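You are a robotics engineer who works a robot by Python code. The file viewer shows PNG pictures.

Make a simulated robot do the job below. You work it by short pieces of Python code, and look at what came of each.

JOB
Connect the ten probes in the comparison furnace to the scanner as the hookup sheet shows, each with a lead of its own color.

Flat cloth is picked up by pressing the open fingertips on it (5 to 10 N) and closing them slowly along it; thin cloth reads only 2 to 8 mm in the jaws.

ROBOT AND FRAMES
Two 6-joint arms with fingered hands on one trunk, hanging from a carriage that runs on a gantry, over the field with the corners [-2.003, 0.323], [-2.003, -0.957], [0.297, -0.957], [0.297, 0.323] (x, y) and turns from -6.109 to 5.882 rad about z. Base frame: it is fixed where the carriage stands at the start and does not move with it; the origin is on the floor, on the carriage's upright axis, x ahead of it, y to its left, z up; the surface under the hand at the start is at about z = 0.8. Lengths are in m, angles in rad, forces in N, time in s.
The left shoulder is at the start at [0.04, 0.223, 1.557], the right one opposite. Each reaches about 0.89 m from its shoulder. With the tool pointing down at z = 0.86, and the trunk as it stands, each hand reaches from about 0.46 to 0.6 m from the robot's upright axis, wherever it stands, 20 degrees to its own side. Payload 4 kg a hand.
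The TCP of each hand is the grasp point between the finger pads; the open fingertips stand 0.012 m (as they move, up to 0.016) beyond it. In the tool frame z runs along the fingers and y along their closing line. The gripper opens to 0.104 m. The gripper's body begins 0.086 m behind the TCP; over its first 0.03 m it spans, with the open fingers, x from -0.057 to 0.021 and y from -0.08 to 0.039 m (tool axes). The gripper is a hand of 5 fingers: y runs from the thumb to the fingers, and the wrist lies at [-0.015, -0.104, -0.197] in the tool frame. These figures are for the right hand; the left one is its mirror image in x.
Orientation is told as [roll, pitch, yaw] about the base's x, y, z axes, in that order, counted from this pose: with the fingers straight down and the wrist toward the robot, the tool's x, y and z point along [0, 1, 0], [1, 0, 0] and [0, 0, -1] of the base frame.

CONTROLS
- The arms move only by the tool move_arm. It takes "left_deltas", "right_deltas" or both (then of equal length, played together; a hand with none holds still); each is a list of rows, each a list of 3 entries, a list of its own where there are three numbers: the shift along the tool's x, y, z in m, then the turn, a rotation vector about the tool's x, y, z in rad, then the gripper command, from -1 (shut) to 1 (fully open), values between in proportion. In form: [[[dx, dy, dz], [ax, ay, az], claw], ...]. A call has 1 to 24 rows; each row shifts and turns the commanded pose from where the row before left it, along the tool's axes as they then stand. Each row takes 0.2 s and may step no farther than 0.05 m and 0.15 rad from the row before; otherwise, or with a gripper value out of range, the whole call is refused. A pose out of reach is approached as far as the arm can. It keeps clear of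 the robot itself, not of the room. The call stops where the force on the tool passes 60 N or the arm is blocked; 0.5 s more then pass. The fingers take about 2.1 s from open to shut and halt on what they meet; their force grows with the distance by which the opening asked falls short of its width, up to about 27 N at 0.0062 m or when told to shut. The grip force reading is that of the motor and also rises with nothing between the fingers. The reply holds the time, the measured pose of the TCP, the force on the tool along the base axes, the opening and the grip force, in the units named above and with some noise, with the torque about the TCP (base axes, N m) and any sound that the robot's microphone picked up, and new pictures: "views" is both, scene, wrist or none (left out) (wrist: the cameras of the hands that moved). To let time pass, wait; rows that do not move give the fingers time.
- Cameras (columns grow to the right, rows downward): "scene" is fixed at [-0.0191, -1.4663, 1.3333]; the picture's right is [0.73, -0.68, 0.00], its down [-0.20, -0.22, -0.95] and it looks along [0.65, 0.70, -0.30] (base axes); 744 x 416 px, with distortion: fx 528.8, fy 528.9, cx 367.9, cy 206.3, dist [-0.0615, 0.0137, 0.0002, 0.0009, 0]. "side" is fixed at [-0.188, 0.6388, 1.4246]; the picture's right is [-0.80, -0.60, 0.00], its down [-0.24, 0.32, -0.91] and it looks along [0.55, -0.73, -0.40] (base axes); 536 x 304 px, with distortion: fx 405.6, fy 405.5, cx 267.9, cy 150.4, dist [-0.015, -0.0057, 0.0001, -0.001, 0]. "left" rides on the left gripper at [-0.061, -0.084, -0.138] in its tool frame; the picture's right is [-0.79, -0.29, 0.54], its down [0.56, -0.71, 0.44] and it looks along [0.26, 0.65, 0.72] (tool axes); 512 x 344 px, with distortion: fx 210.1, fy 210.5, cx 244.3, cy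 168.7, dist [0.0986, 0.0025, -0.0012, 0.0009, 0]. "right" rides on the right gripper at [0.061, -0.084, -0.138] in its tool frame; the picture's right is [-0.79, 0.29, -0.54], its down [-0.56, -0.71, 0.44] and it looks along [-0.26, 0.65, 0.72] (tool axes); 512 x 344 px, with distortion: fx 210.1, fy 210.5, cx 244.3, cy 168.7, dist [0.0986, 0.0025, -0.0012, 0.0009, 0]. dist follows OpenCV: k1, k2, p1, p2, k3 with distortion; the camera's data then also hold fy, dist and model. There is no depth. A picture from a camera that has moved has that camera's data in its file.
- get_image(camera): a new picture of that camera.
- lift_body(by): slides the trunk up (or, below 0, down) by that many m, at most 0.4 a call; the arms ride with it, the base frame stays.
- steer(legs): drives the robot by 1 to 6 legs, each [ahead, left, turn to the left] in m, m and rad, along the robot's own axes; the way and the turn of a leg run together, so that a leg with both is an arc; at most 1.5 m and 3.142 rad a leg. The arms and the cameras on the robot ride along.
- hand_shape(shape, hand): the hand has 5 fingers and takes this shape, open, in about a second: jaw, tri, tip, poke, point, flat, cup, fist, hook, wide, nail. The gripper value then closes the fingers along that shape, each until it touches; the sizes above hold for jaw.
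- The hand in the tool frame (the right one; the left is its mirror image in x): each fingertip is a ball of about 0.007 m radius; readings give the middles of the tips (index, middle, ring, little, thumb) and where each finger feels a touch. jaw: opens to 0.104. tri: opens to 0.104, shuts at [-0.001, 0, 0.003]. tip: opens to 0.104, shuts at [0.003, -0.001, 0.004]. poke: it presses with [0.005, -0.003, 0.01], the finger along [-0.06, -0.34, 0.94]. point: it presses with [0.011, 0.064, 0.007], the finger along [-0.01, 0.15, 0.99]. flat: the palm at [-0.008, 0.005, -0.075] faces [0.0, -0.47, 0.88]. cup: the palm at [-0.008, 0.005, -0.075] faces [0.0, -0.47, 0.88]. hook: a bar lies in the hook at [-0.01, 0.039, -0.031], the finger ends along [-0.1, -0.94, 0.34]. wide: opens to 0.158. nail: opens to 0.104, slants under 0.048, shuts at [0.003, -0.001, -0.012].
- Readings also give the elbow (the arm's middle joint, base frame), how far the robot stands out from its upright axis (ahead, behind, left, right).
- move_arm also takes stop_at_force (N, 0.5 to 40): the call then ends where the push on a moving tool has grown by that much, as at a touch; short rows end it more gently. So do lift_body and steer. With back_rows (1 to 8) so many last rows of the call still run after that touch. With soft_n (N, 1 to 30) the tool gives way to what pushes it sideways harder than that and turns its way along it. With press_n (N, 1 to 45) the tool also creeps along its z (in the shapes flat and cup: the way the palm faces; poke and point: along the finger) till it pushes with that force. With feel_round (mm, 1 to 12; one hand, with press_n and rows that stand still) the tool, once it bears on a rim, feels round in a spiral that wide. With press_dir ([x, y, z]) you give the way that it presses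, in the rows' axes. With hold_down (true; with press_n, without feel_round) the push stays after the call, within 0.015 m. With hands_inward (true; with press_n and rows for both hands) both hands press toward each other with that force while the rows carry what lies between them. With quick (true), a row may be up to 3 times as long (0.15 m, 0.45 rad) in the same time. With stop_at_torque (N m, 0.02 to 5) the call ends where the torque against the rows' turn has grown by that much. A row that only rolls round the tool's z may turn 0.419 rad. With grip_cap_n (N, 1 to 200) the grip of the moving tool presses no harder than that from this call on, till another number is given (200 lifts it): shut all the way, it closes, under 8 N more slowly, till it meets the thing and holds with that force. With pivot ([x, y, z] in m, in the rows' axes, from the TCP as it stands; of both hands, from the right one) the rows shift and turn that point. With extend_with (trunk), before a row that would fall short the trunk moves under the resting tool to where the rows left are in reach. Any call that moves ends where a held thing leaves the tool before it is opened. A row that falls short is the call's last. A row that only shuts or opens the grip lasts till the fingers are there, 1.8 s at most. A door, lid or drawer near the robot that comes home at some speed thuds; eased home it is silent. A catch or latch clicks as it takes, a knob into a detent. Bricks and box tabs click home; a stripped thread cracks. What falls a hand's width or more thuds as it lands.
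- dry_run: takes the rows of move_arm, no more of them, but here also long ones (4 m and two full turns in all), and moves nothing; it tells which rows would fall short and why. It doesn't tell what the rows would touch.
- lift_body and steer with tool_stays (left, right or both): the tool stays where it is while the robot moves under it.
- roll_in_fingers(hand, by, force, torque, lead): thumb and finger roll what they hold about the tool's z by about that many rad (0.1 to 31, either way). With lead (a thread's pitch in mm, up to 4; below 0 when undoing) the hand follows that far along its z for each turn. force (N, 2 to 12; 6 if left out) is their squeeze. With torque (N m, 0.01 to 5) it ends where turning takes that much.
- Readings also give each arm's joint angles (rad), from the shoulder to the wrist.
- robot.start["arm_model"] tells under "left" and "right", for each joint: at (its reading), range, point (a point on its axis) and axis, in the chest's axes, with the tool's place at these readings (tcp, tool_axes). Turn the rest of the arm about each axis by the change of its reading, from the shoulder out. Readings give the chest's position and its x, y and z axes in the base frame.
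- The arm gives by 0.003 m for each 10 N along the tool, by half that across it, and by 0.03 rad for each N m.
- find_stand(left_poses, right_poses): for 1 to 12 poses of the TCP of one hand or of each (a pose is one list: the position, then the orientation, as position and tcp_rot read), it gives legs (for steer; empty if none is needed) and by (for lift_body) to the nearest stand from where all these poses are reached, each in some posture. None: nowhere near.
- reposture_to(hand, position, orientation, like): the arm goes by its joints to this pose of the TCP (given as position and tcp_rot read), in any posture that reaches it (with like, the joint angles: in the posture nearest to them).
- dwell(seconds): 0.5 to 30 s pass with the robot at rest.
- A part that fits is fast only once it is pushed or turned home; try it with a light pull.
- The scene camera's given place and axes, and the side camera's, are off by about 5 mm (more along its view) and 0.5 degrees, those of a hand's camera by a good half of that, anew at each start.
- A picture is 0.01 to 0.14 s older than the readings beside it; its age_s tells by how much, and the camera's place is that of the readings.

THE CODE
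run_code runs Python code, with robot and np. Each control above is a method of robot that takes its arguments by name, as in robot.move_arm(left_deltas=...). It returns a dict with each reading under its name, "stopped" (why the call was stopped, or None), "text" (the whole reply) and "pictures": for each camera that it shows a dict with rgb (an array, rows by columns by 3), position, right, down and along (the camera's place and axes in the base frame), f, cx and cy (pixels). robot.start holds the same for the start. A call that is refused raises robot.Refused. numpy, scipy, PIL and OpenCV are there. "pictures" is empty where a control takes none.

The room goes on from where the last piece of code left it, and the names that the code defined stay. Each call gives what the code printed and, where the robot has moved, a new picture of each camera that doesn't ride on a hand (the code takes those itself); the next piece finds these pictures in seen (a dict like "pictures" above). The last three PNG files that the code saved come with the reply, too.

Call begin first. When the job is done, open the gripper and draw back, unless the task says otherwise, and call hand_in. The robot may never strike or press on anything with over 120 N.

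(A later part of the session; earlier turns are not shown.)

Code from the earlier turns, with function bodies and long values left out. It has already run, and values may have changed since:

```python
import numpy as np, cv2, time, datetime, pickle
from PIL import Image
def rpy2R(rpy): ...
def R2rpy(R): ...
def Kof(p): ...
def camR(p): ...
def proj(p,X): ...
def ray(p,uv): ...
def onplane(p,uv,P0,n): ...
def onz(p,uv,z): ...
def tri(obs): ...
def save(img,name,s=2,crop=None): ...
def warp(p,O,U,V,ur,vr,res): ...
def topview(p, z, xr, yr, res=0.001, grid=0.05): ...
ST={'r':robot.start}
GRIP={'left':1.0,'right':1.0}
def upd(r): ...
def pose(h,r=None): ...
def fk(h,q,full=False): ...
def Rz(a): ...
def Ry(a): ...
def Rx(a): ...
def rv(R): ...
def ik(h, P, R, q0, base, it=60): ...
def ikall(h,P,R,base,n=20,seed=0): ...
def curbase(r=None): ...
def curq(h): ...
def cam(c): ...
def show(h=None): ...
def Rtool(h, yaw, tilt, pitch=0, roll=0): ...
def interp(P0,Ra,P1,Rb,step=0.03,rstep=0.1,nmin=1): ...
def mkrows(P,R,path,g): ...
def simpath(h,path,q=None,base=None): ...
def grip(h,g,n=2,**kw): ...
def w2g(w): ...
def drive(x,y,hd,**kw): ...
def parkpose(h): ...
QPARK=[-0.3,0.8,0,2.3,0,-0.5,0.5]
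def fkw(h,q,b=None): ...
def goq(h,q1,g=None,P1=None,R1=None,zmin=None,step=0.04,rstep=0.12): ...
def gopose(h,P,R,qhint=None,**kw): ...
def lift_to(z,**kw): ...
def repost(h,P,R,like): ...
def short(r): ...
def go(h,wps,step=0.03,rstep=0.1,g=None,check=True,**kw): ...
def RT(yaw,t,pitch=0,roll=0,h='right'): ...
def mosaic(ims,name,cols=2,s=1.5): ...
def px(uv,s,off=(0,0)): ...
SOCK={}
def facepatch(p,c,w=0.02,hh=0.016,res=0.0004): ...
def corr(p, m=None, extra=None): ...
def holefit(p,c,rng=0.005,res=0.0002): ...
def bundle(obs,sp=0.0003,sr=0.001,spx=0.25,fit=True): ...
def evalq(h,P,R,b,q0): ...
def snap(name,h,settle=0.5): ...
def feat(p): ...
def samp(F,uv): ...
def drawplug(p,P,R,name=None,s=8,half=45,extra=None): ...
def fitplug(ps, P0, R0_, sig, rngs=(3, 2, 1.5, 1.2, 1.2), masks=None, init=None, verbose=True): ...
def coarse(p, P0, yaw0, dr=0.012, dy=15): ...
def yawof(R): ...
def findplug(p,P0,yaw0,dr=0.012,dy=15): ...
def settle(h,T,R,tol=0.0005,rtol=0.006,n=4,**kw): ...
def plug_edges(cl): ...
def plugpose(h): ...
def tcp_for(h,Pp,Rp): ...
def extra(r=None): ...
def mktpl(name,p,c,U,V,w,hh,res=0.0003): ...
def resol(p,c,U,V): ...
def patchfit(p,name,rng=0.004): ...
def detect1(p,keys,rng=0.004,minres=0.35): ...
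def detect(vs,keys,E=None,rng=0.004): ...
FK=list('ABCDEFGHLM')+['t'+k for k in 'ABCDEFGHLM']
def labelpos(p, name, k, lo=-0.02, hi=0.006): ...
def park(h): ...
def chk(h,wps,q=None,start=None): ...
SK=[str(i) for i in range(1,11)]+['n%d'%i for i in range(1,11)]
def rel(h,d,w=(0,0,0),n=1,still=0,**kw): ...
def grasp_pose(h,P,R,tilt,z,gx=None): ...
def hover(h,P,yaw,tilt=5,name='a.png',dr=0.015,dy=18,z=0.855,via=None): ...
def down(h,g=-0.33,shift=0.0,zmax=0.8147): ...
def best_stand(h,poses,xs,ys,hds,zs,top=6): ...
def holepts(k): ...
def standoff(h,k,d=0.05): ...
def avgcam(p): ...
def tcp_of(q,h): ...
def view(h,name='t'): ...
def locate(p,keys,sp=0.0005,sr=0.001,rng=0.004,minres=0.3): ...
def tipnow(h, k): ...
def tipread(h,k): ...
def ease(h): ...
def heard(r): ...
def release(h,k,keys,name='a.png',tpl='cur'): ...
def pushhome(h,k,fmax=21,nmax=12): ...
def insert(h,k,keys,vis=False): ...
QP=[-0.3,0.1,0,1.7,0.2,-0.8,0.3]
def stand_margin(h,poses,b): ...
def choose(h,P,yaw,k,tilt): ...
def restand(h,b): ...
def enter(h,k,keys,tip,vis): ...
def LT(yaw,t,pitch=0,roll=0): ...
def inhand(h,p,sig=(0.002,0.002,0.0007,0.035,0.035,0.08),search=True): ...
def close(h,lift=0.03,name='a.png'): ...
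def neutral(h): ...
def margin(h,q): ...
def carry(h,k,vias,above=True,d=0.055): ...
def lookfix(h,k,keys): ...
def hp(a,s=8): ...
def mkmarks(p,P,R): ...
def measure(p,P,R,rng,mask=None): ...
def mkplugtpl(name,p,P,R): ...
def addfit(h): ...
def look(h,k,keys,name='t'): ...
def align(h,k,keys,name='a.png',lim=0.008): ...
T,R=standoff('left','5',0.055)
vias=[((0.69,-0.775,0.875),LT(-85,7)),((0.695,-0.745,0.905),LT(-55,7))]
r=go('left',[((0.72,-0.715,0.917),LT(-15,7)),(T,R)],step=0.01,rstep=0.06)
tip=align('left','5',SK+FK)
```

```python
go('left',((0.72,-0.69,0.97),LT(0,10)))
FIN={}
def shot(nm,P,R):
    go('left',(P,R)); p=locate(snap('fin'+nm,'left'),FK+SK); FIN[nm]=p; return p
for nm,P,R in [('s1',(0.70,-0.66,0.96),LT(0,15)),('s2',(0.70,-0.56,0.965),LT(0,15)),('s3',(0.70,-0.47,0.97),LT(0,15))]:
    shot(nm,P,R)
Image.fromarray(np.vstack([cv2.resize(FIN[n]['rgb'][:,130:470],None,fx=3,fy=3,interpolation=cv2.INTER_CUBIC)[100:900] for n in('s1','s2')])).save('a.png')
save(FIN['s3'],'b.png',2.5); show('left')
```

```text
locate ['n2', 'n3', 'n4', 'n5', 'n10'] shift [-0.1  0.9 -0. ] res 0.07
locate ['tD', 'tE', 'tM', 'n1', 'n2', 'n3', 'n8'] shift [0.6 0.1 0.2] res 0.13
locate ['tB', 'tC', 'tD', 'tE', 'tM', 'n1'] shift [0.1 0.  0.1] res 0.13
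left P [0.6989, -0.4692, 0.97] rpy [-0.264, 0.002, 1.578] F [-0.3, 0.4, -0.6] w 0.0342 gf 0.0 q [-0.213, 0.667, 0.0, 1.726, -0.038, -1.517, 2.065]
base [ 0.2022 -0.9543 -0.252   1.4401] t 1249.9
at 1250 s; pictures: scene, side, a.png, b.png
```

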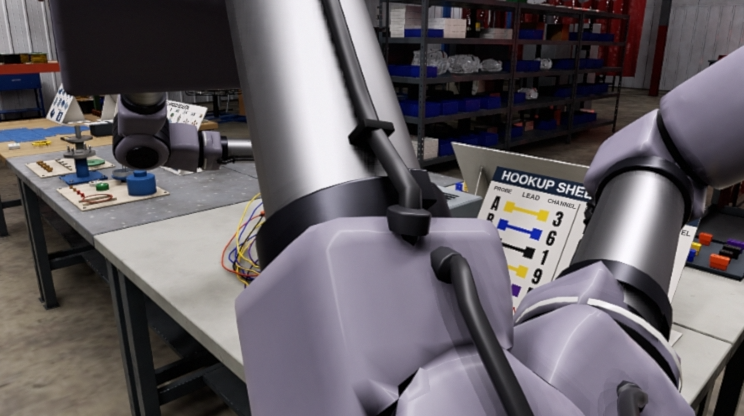

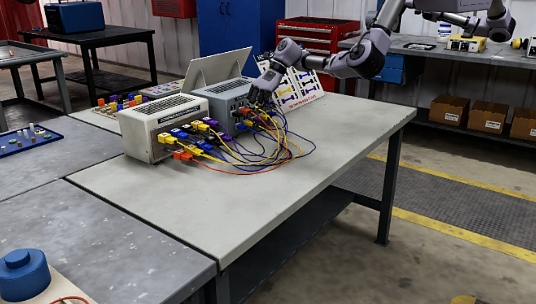

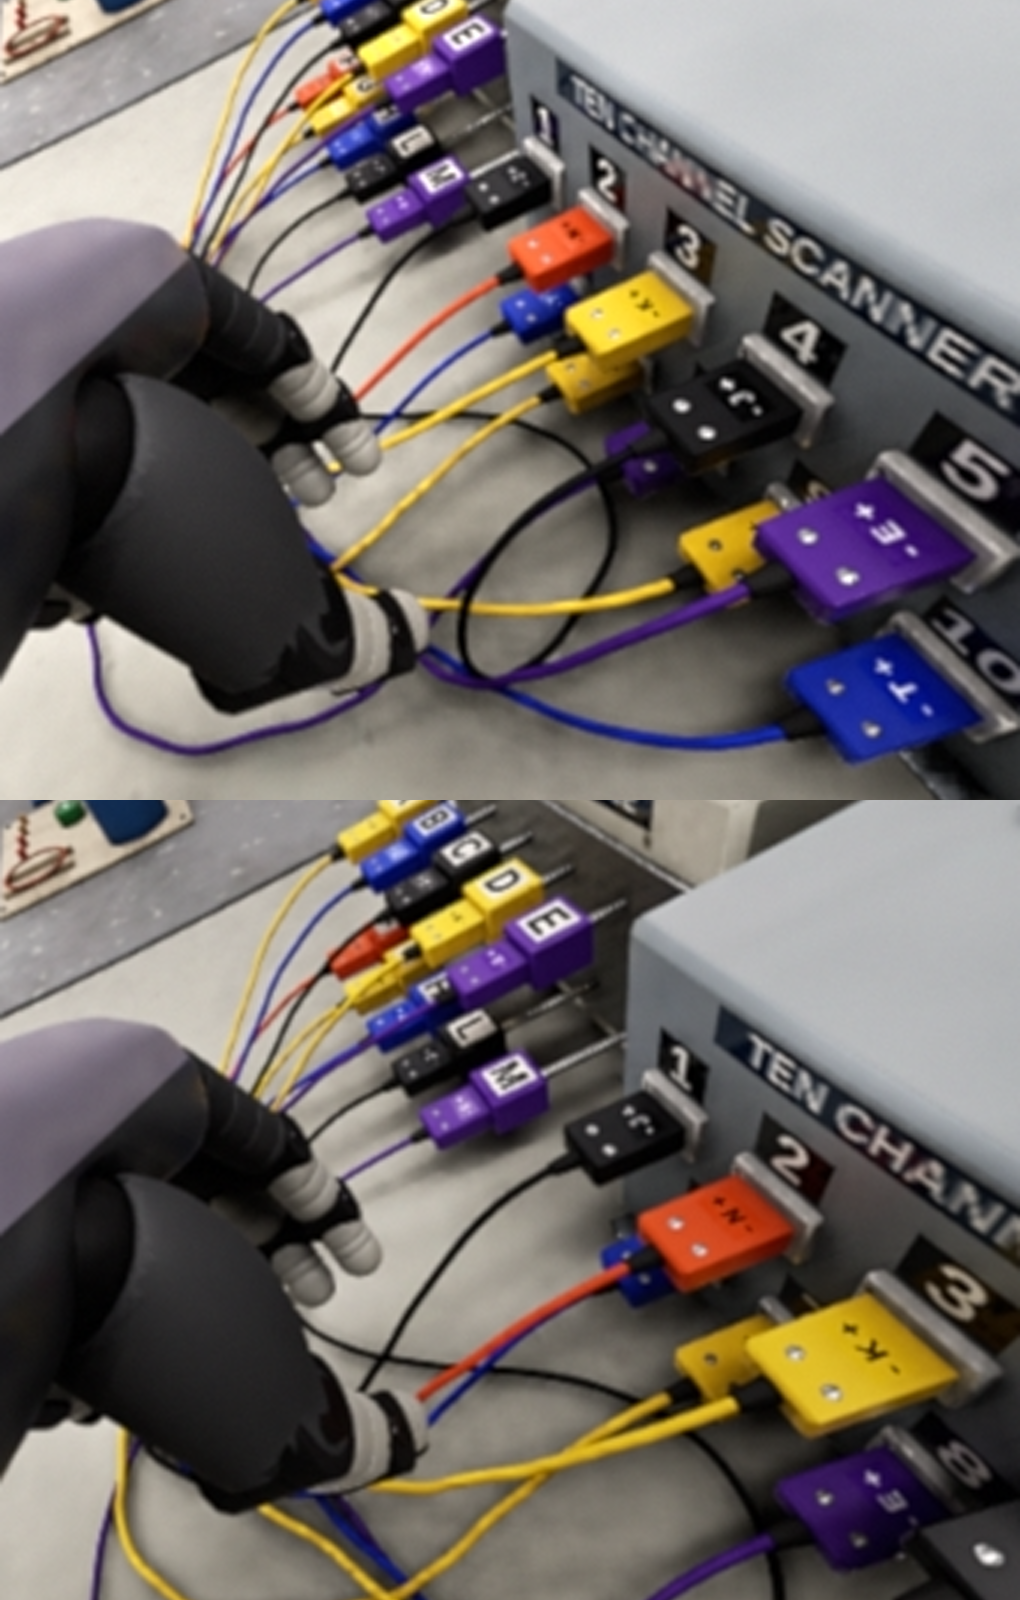

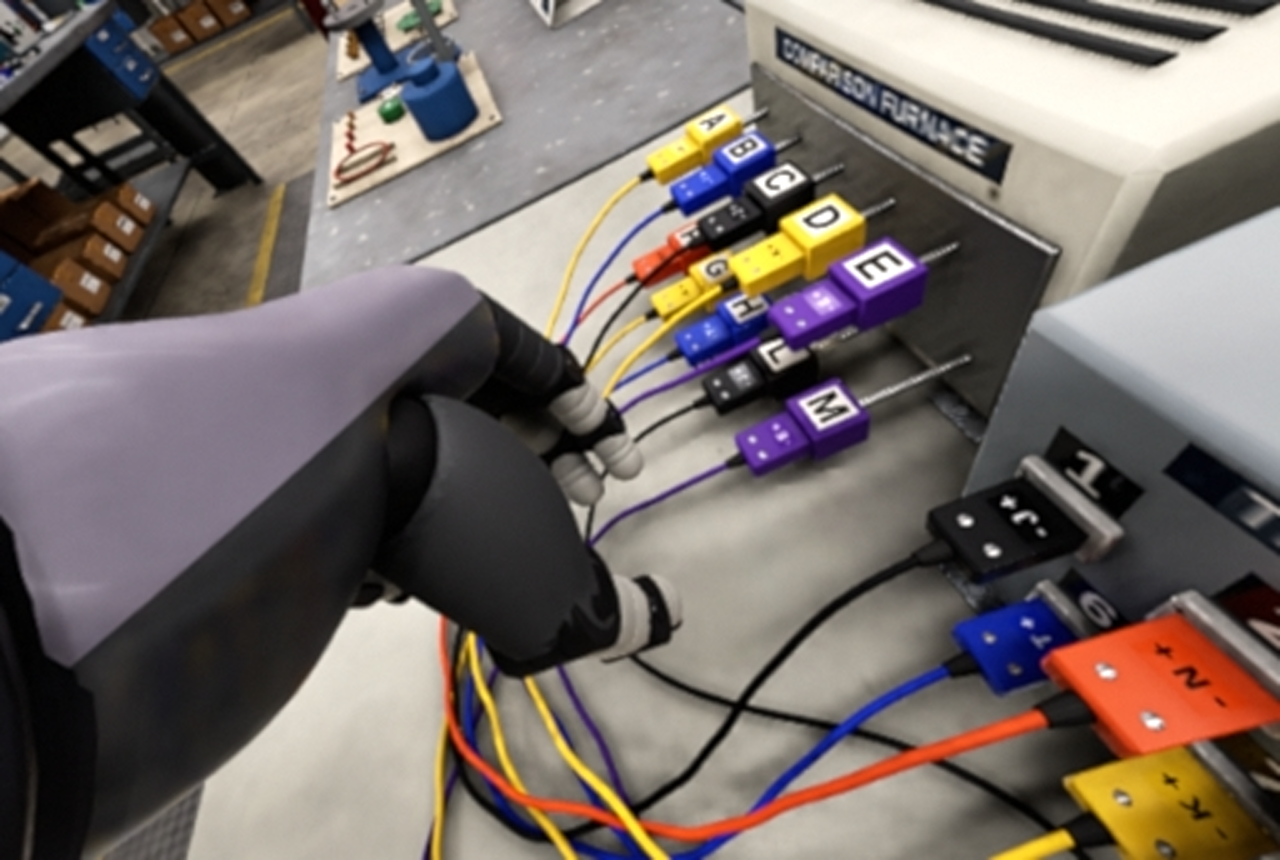

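```python
for nm,P,R in [('s4',(0.70,-0.39,0.975),LT(0,15)),('s5',(0.70,-0.31,0.98),LT(0,15))]:
    try: shot(nm,P,R)
    except Exception as e: print(nm,e)
best={'A':'s5','B':'s5','C':'s4','D':'s4','E':'s4','F':'s3','G':'s3','H':'s3','L':'s2','M':'s3','1':'s3','2':'s2','3':'s2','4':'s1','5':'s1','6':'s3','7':'s2','8':'s2','9':'s1','10':'s1'}
ims=[]
for k,v in best.items():
    p=FIN.get(v,FIN['s3']); half=int(np.clip(210*0.036/np.linalg.norm(SOCK[k]-p['position']),18,60))
    a=cv2.resize(drawplug(p,SOCK[k],np.eye(3),s=max(4,300//(2*half)+1),half=half),(300,300),interpolation=cv2.INTER_AREA).copy()
    cv2.putText(a,k,(4,26),cv2.FONT_HERSHEY_SIMPLEX,0.9,(255,0,255),2); ims.append(a)
Image.fromarray(np.vstack([np.hstack(ims[i*5:i*5+5]) for i in range(4)])).save('a.png')
save(FIN.get('s5',FIN['s3']),'b.png',2.5); show('left')
```

```text
locate ['tB', 'tC', 'tD', 'tE', 'tM'] shift [-0.1  1.3 -0.4] res 0.1
locate ['tB', 'tC', 'tD', 'tM'] shift [0.3 0.4 0.2] res 0.08
left P [0.7002, -0.31, 0.9792] rpy [-0.262, -0.002, 1.572] F [0.0, -0.2, 0.1] w 0.0342 gf 0.0 q [-0.379, 1.056, 0.0, 1.447, 0.333, -1.114, 2.135]
base [ 0.2022 -0.9543 -0.252   1.4401] t 1252.9
at 1253 s; pictures: scene, side, a.png, b.png
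```

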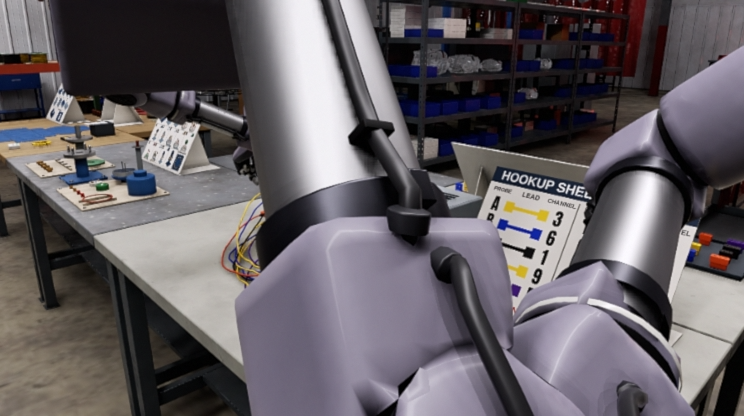

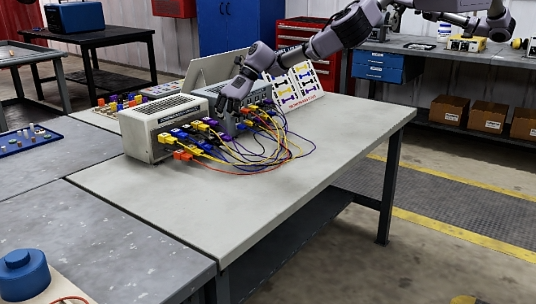

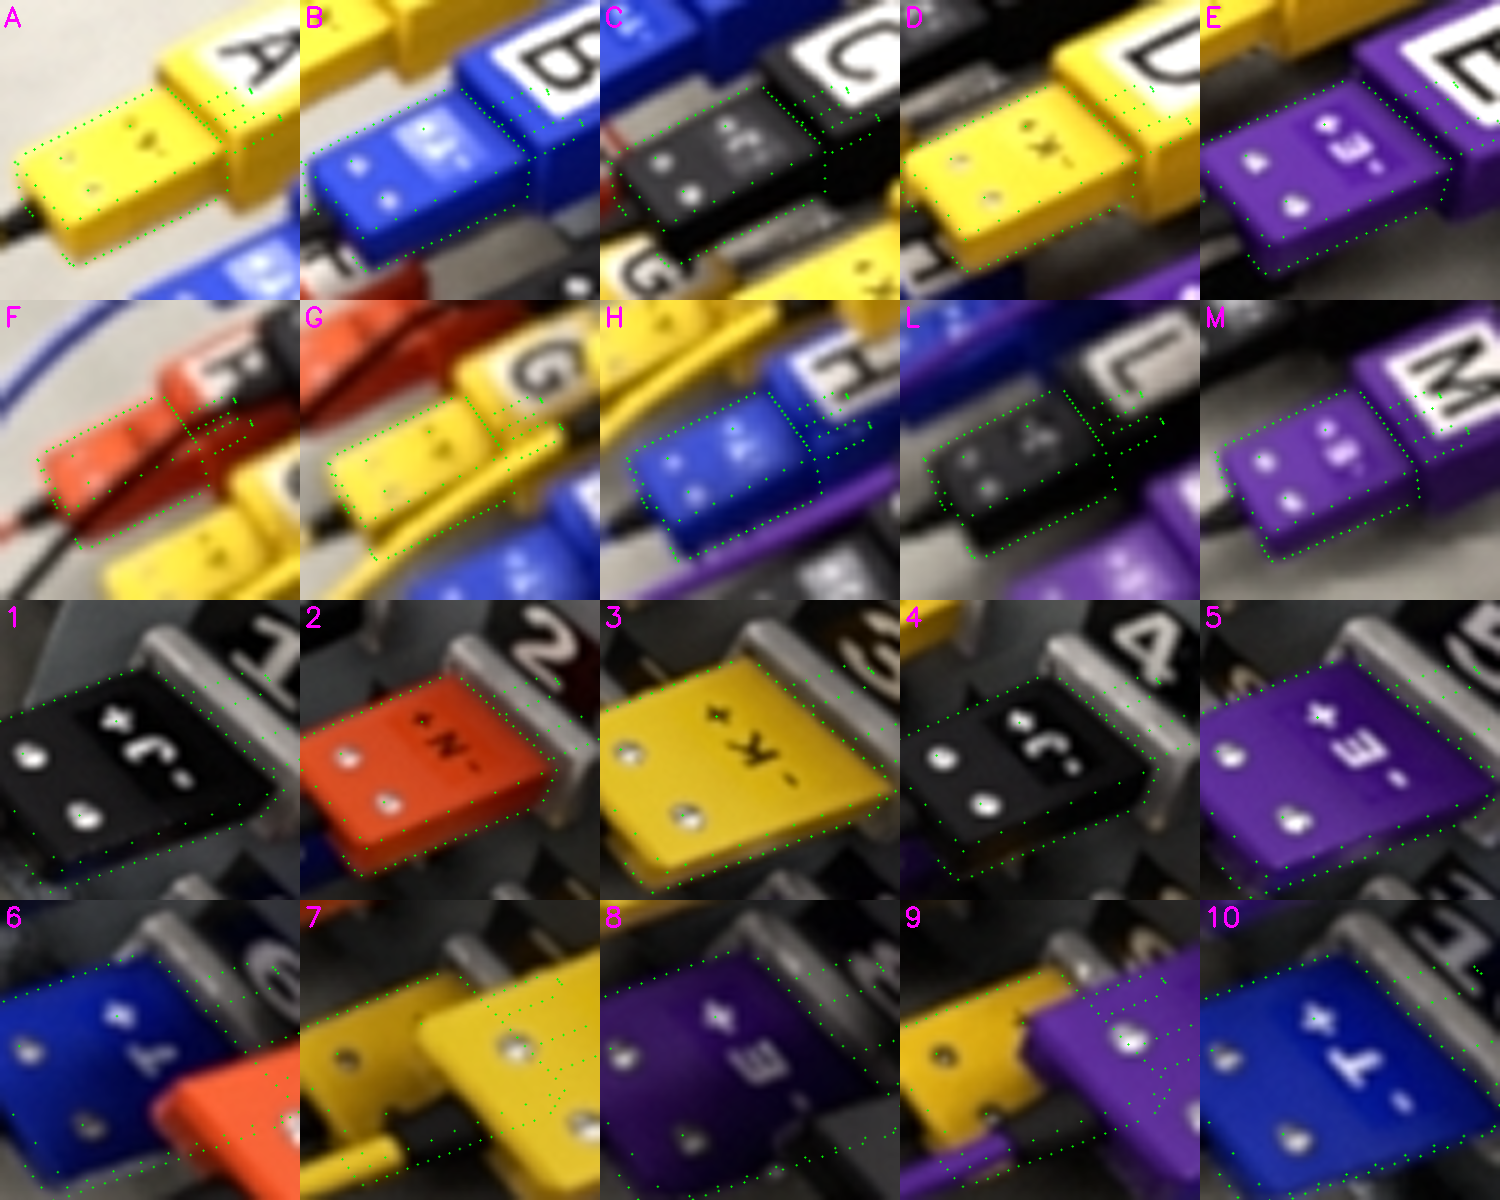

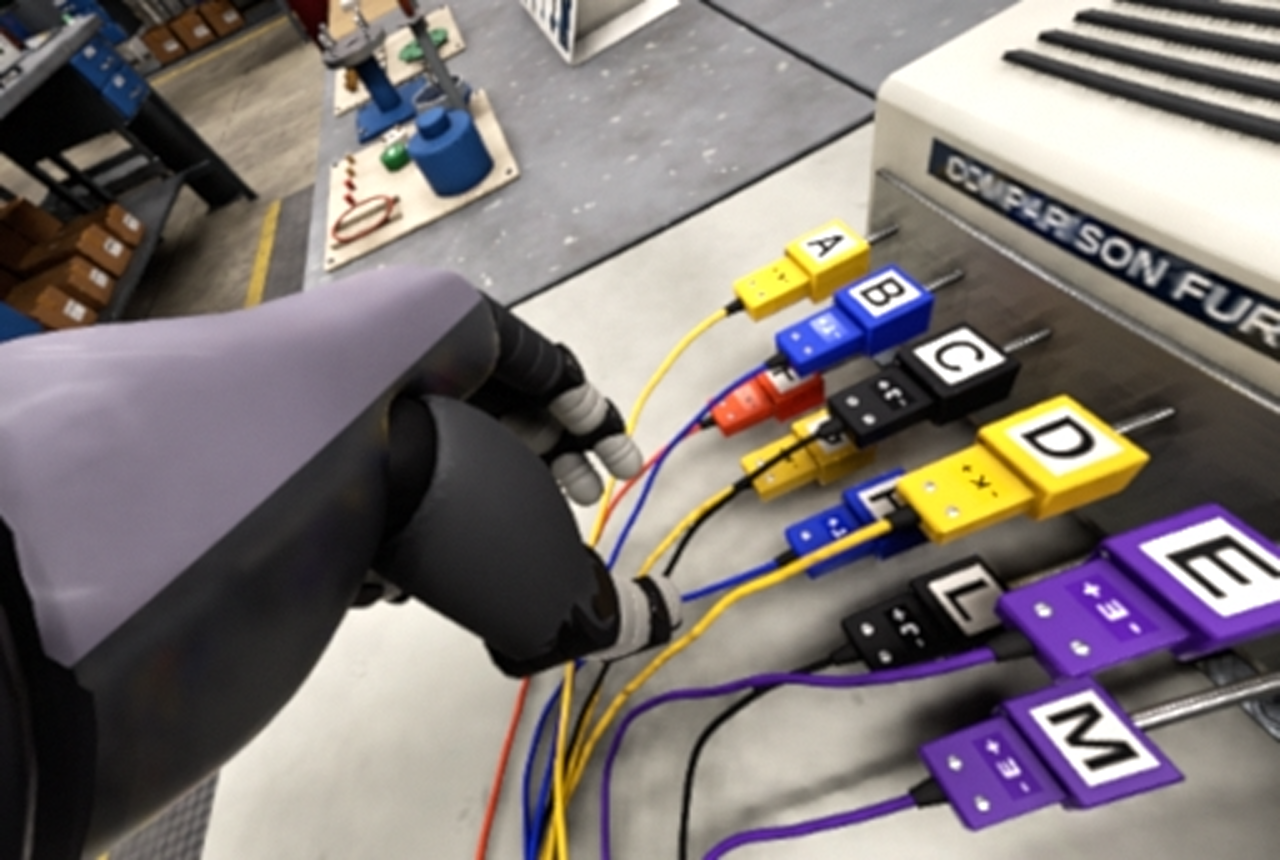

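```python
go('left',[((0.70,-0.45,1.02),LT(0,15)),((0.66,-0.52,1.03),LT(0,20))])
p=view('left'); save(p,'a.png',2.5)
wps=[((0.60,-0.50,1.03),LT(-10,0,0,0))]
show('left'); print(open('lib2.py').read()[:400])
```

```text
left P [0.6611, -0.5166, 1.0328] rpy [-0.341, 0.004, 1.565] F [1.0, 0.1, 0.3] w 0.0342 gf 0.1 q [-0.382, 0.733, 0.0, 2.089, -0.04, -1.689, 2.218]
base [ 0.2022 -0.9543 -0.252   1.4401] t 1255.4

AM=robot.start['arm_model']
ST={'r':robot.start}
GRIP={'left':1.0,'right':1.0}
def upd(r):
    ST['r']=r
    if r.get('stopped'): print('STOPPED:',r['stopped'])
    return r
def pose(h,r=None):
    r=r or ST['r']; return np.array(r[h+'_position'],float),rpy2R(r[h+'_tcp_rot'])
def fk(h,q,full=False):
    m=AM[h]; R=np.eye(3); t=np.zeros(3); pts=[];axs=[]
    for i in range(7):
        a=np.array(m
at 1255 s; pictures: scene, side, a.png
```

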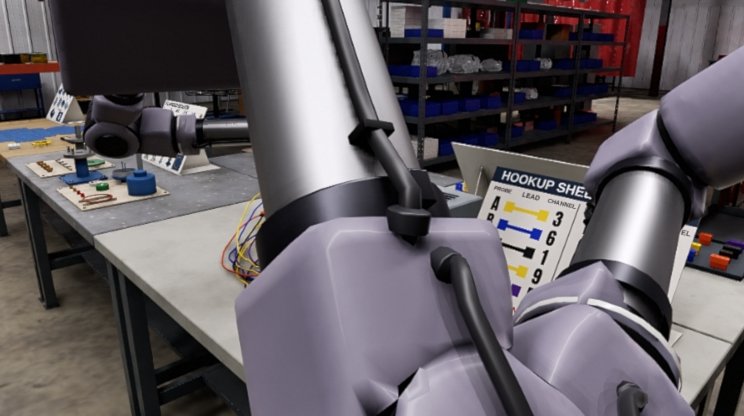

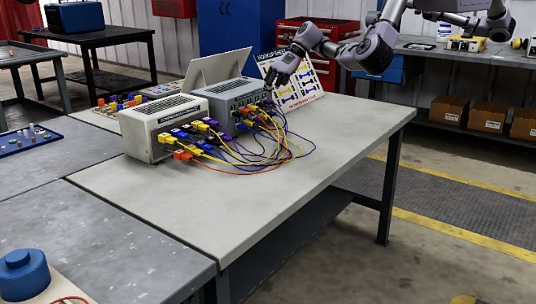

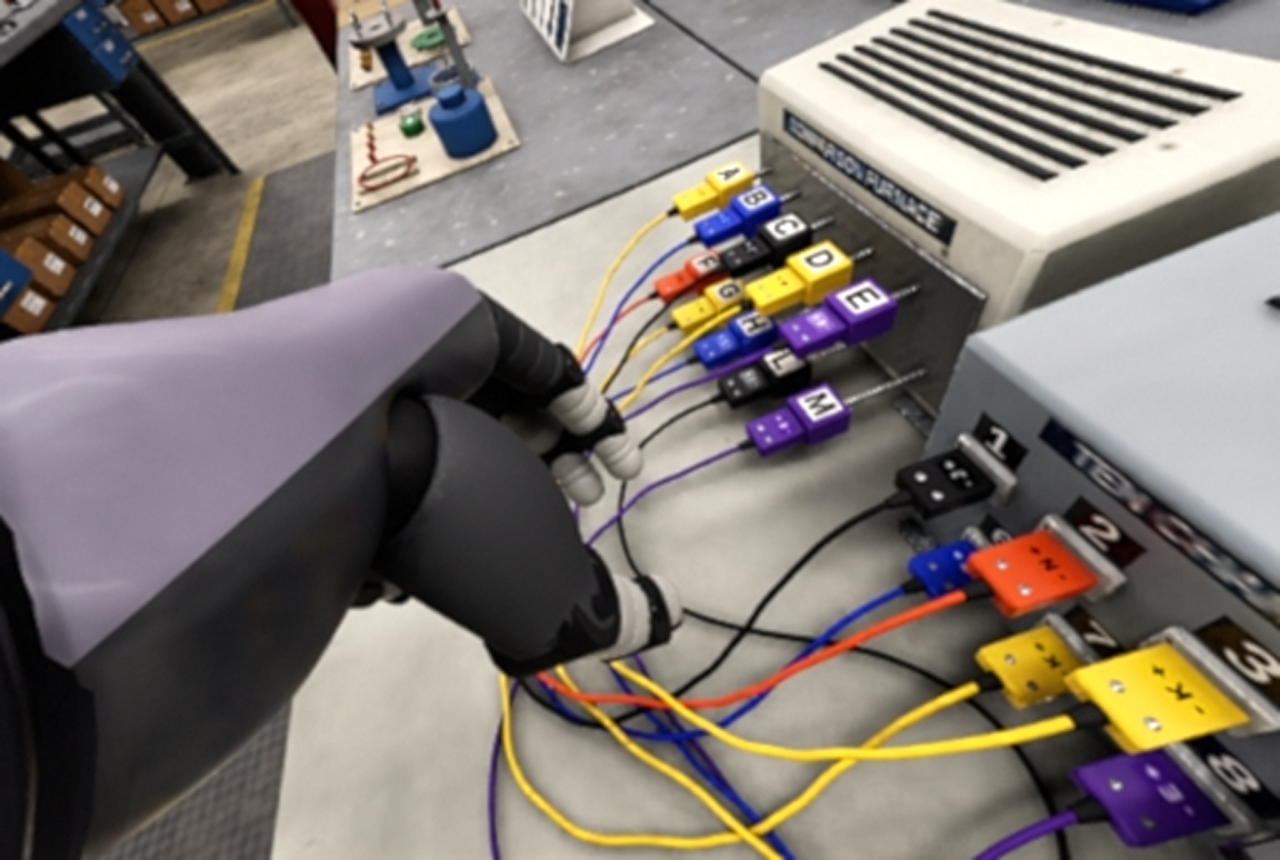

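```python
go('left',((0.68,-0.68,1.04),LT(-15,25)))
goq('left',QPARK,zmin=1.0); show('left')
r=drive(0.15,-0.55,0); print(r['stopped'],curbase())
lift_to(1.48)
q,e=ik('left',np.array([0.58,-0.27,0.97]),LT(-80,7),QP,curbase(),200); print(q,e,margin('left',q))
```

```text
left P [0.7685, -0.7505, 1.2256] rpy [0.358, -0.754, -0.71] F [-0.3, -0.6, 0.0] w 0.0342 gf 0.1 q [-0.267, 0.744, 0.0, 2.32, 0.075, -0.539, 0.386]
base [ 0.2022 -0.9543 -0.252   1.4401] t 1260.9
None [ 0.1497 -0.5458 -0.002   1.4393]
[-0.1717  0.0379  0.      1.9295  0.0192 -1.1025  0.2318] 3.502894959591083e-06 0.2879144416388604
at 1265 s; pictures: scene, side
```

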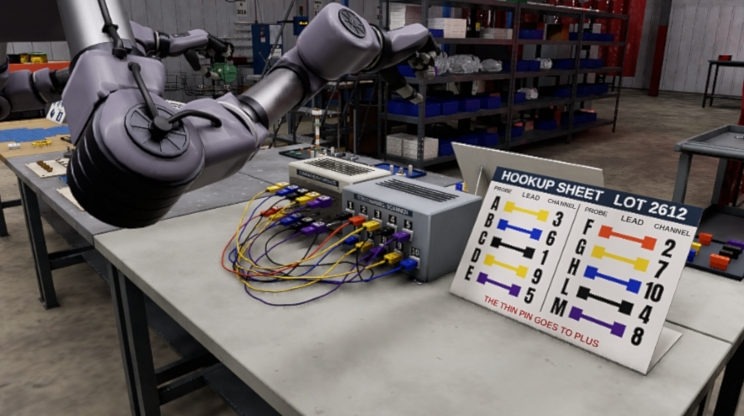

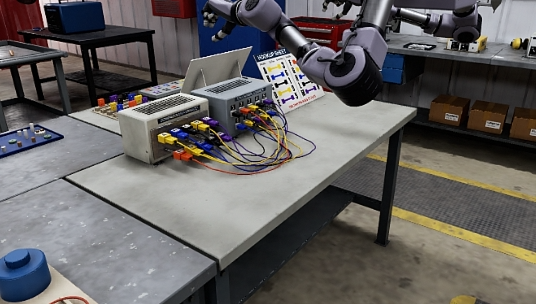

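```python
gopose('left',(0.60,-0.24,0.97),LT(-80,7),QP,zmin=0.965)
p=view('left'); a=cv2.resize(p['rgb'][:,130:512],None,fx=3.5,fy=3.5,interpolation=cv2.INTER_CUBIC); Image.fromarray(a).save('a.png')
go('left',((0.59,-0.28,0.92),LT(-80,7)))
p=view('left'); a=cv2.resize(p['rgb'][:,130:512],None,fx=3.5,fy=3.5,interpolation=cv2.INTER_CUBIC); Image.fromarray(a).save('b.png')
show('left')
```

```text
left P [0.5886, -0.2779, 0.9189] rpy [-0.125, 0.002, 0.182] F [0.5, 0.5, 0.1] w 0.0342 gf 0.1 q [-0.147, 0.017, 0.0, 1.745, 0.0, -0.942, 0.234]
base [ 0.1495 -0.5454 -0.      1.4791] t 1269.2
at 1269 s; pictures: scene, side, a.png, b.png
```

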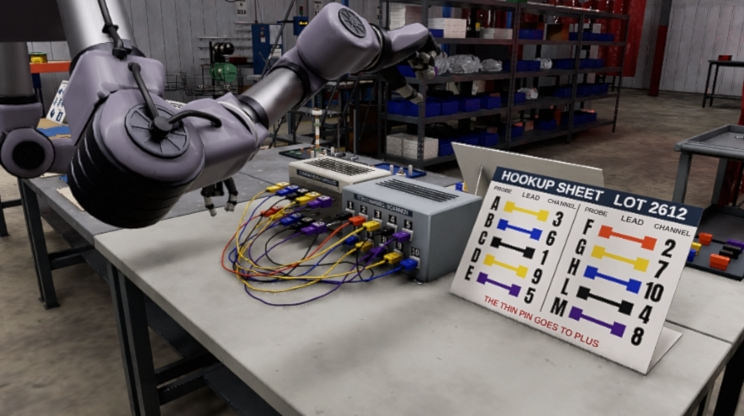

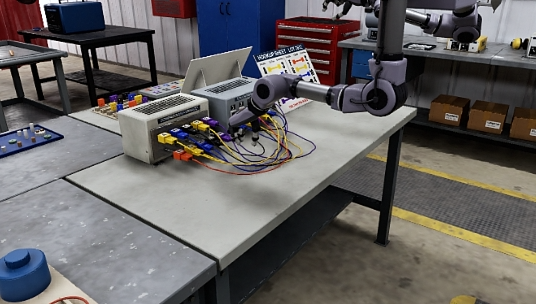

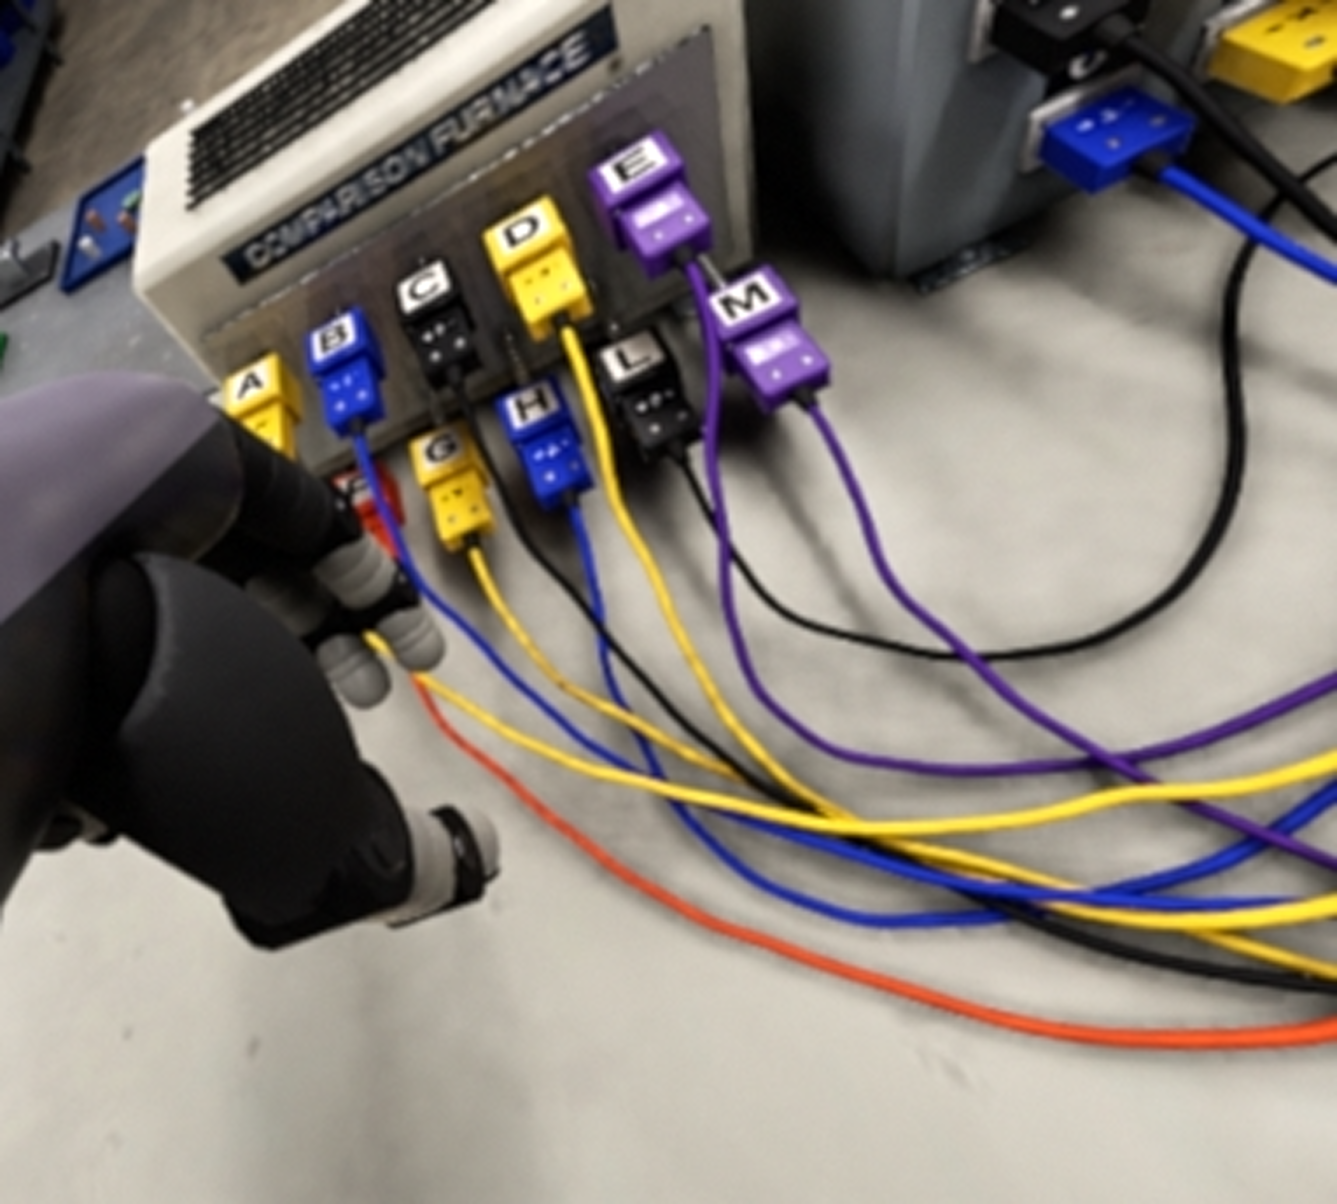

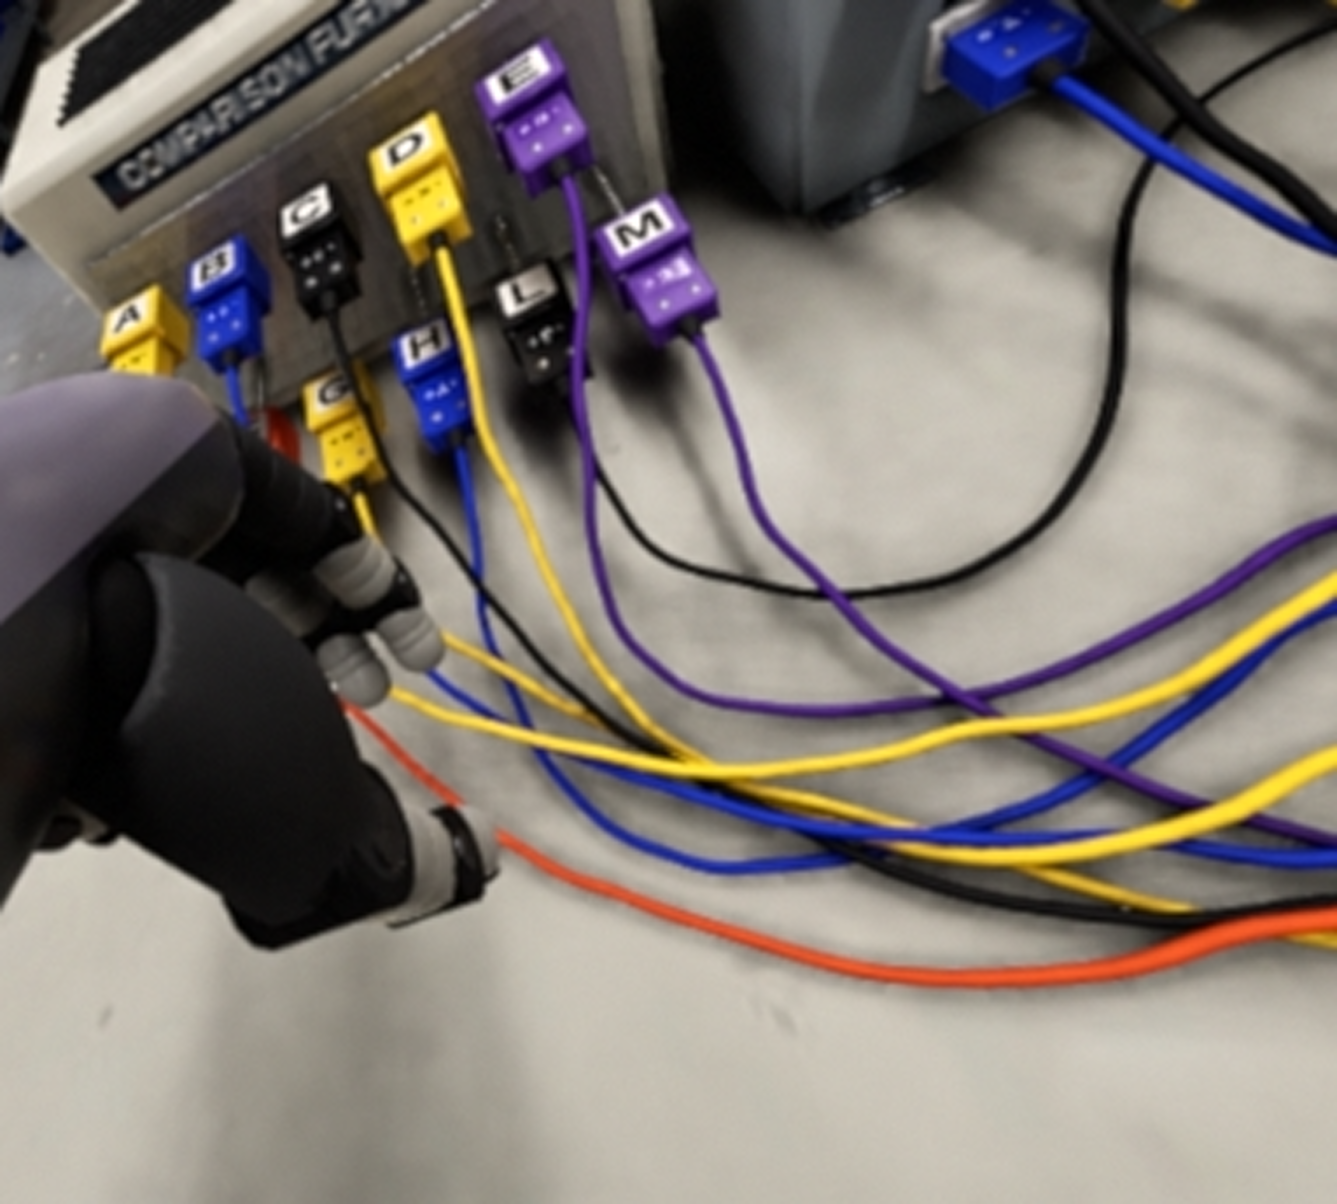

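```python
go('left',[((0.59,-0.28,0.97),LT(-80,7)),((0.61,-0.44,0.99),LT(-75,7))])
p=view('left'); a=cv2.resize(p['rgb'][:,130:512],None,fx=3.5,fy=3.5,interpolation=cv2.INTER_CUBIC); Image.fromarray(a).save('a.png')
show('left')
```

```text
Traceback (most recent call last):
  File "code164", line 1, in <module>
    go('left',[((0.59,-0.28,0.97),LT(-80,7)),((0.61,-0.44,0.99),LT(-75,7))])
    ~~^^^^^^^^^^^^^^^^^^^^^^^^^^^^^^^^^^^^^^^^^^^^^^^^^^^^^^^^^^^^^^^^^^^^^^
Exception: path check failed err 0.046 q [-0.0875 -0.4014  0.      1.8037 -0.4705 -1.0344  0.1763] at [ 0.6067 -0.4133  0.9867]
at 1269 s; pictures: none, as the robot has not moved
```

```python
go('left',[((0.59,-0.28,0.99),LT(-80,7))])
r=drive(0.16,-0.71,0); print(r['stopped'],curbase())
p=view('left'); a=cv2.resize(p['rgb'][:,130:512],None,fx=3.5,fy=3.5,interpolation=cv2.INTER_CUBIC); Image.fromarray(a).save('a.png')
show('left')
```

```text
None [ 0.1576 -0.7109  0.001   1.4793]
left P [0.5997, -0.4432, 0.9912] rpy [-0.12, 0.005, 0.174] F [0.6, -0.3, 0.8] w 0.0342 gf 0.1 q [-0.134, 0.016, 0.0, 1.967, 0.0, -1.183, 0.223]
base [ 0.1576 -0.7113  0.001   1.4793] t 1272.3
at 1272 s; pictures: scene, side, a.png
```

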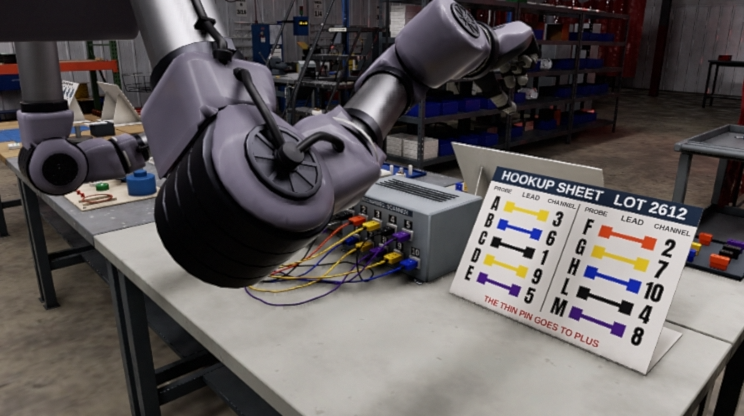

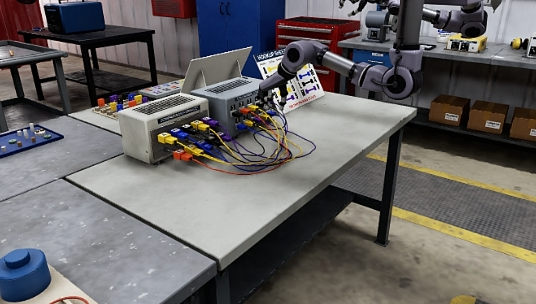

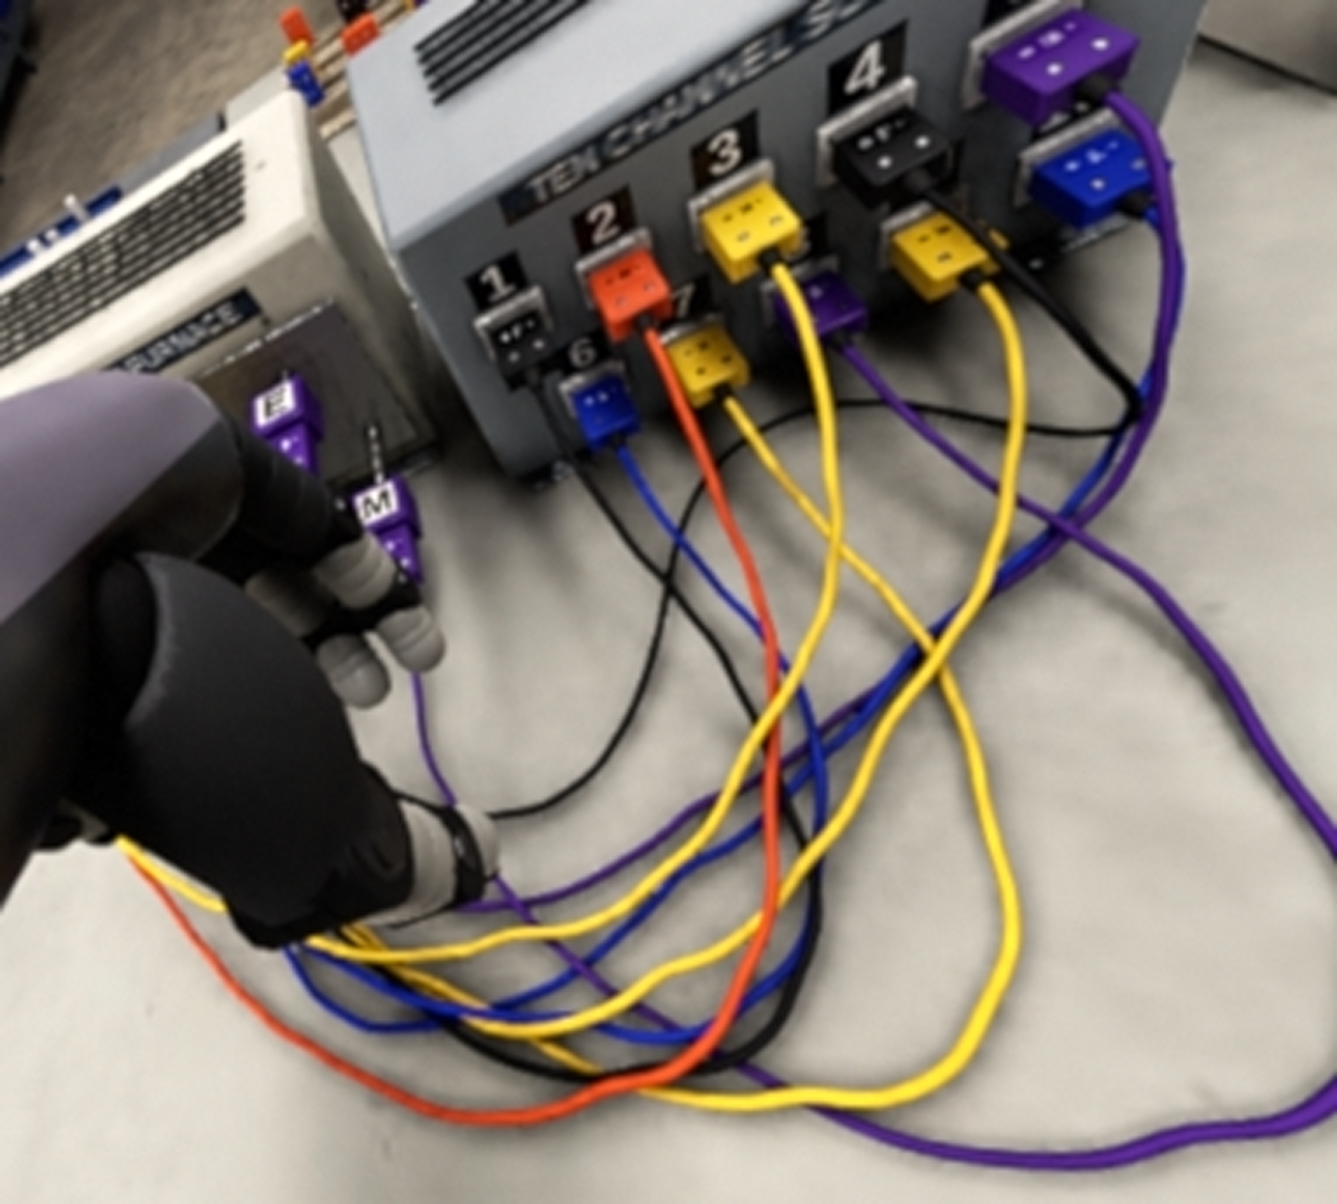

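```python
goq('left',QPARK,zmin=0.98)
r=drive(-0.15,-0.40,0); print(r['stopped'],curbase())
z=[[[0,0,0],[0,0,0],1.0]]*4
upd(robot.move_arm(left_deltas=z,right_deltas=z)); GRIP['left']=GRIP['right']=1.0
upd(robot.dwell(seconds=3)); print(ST['r'].get('heard'))
show('left'); show('right')
s=cam('scene'); save(s,'a.png',2.8,(200,140,720,390))
save(cam('side'),'b.png',5,(110,40,340,200))
```

```text
None [-0.1487 -0.4034  0.013   1.4802]
None
left P [0.3398, -0.0503, 1.2654] rpy [0.363, -0.749, -0.441] F [0.3, -0.8, 0.5] w 0.1037 gf 0.0 q [-0.328, 0.841, 0.0, 2.292, -0.068, -0.476, 0.595]
base [-0.1491 -0.4031  0.013   1.4802] t 1287.0
right P [0.3501, -0.7312, 1.263] rpy [-0.358, -0.745, 0.46] F [-0.9, 0.6, -0.2] w 0.0952 gf 0.0 q [-0.284, 0.754, 0.0, 2.316, 0.044, -0.534, 0.421]
base [-0.1491 -0.4031  0.013   1.4802] t 1287.0
at 1289 s; pictures: scene, side, a.png, b.png
```

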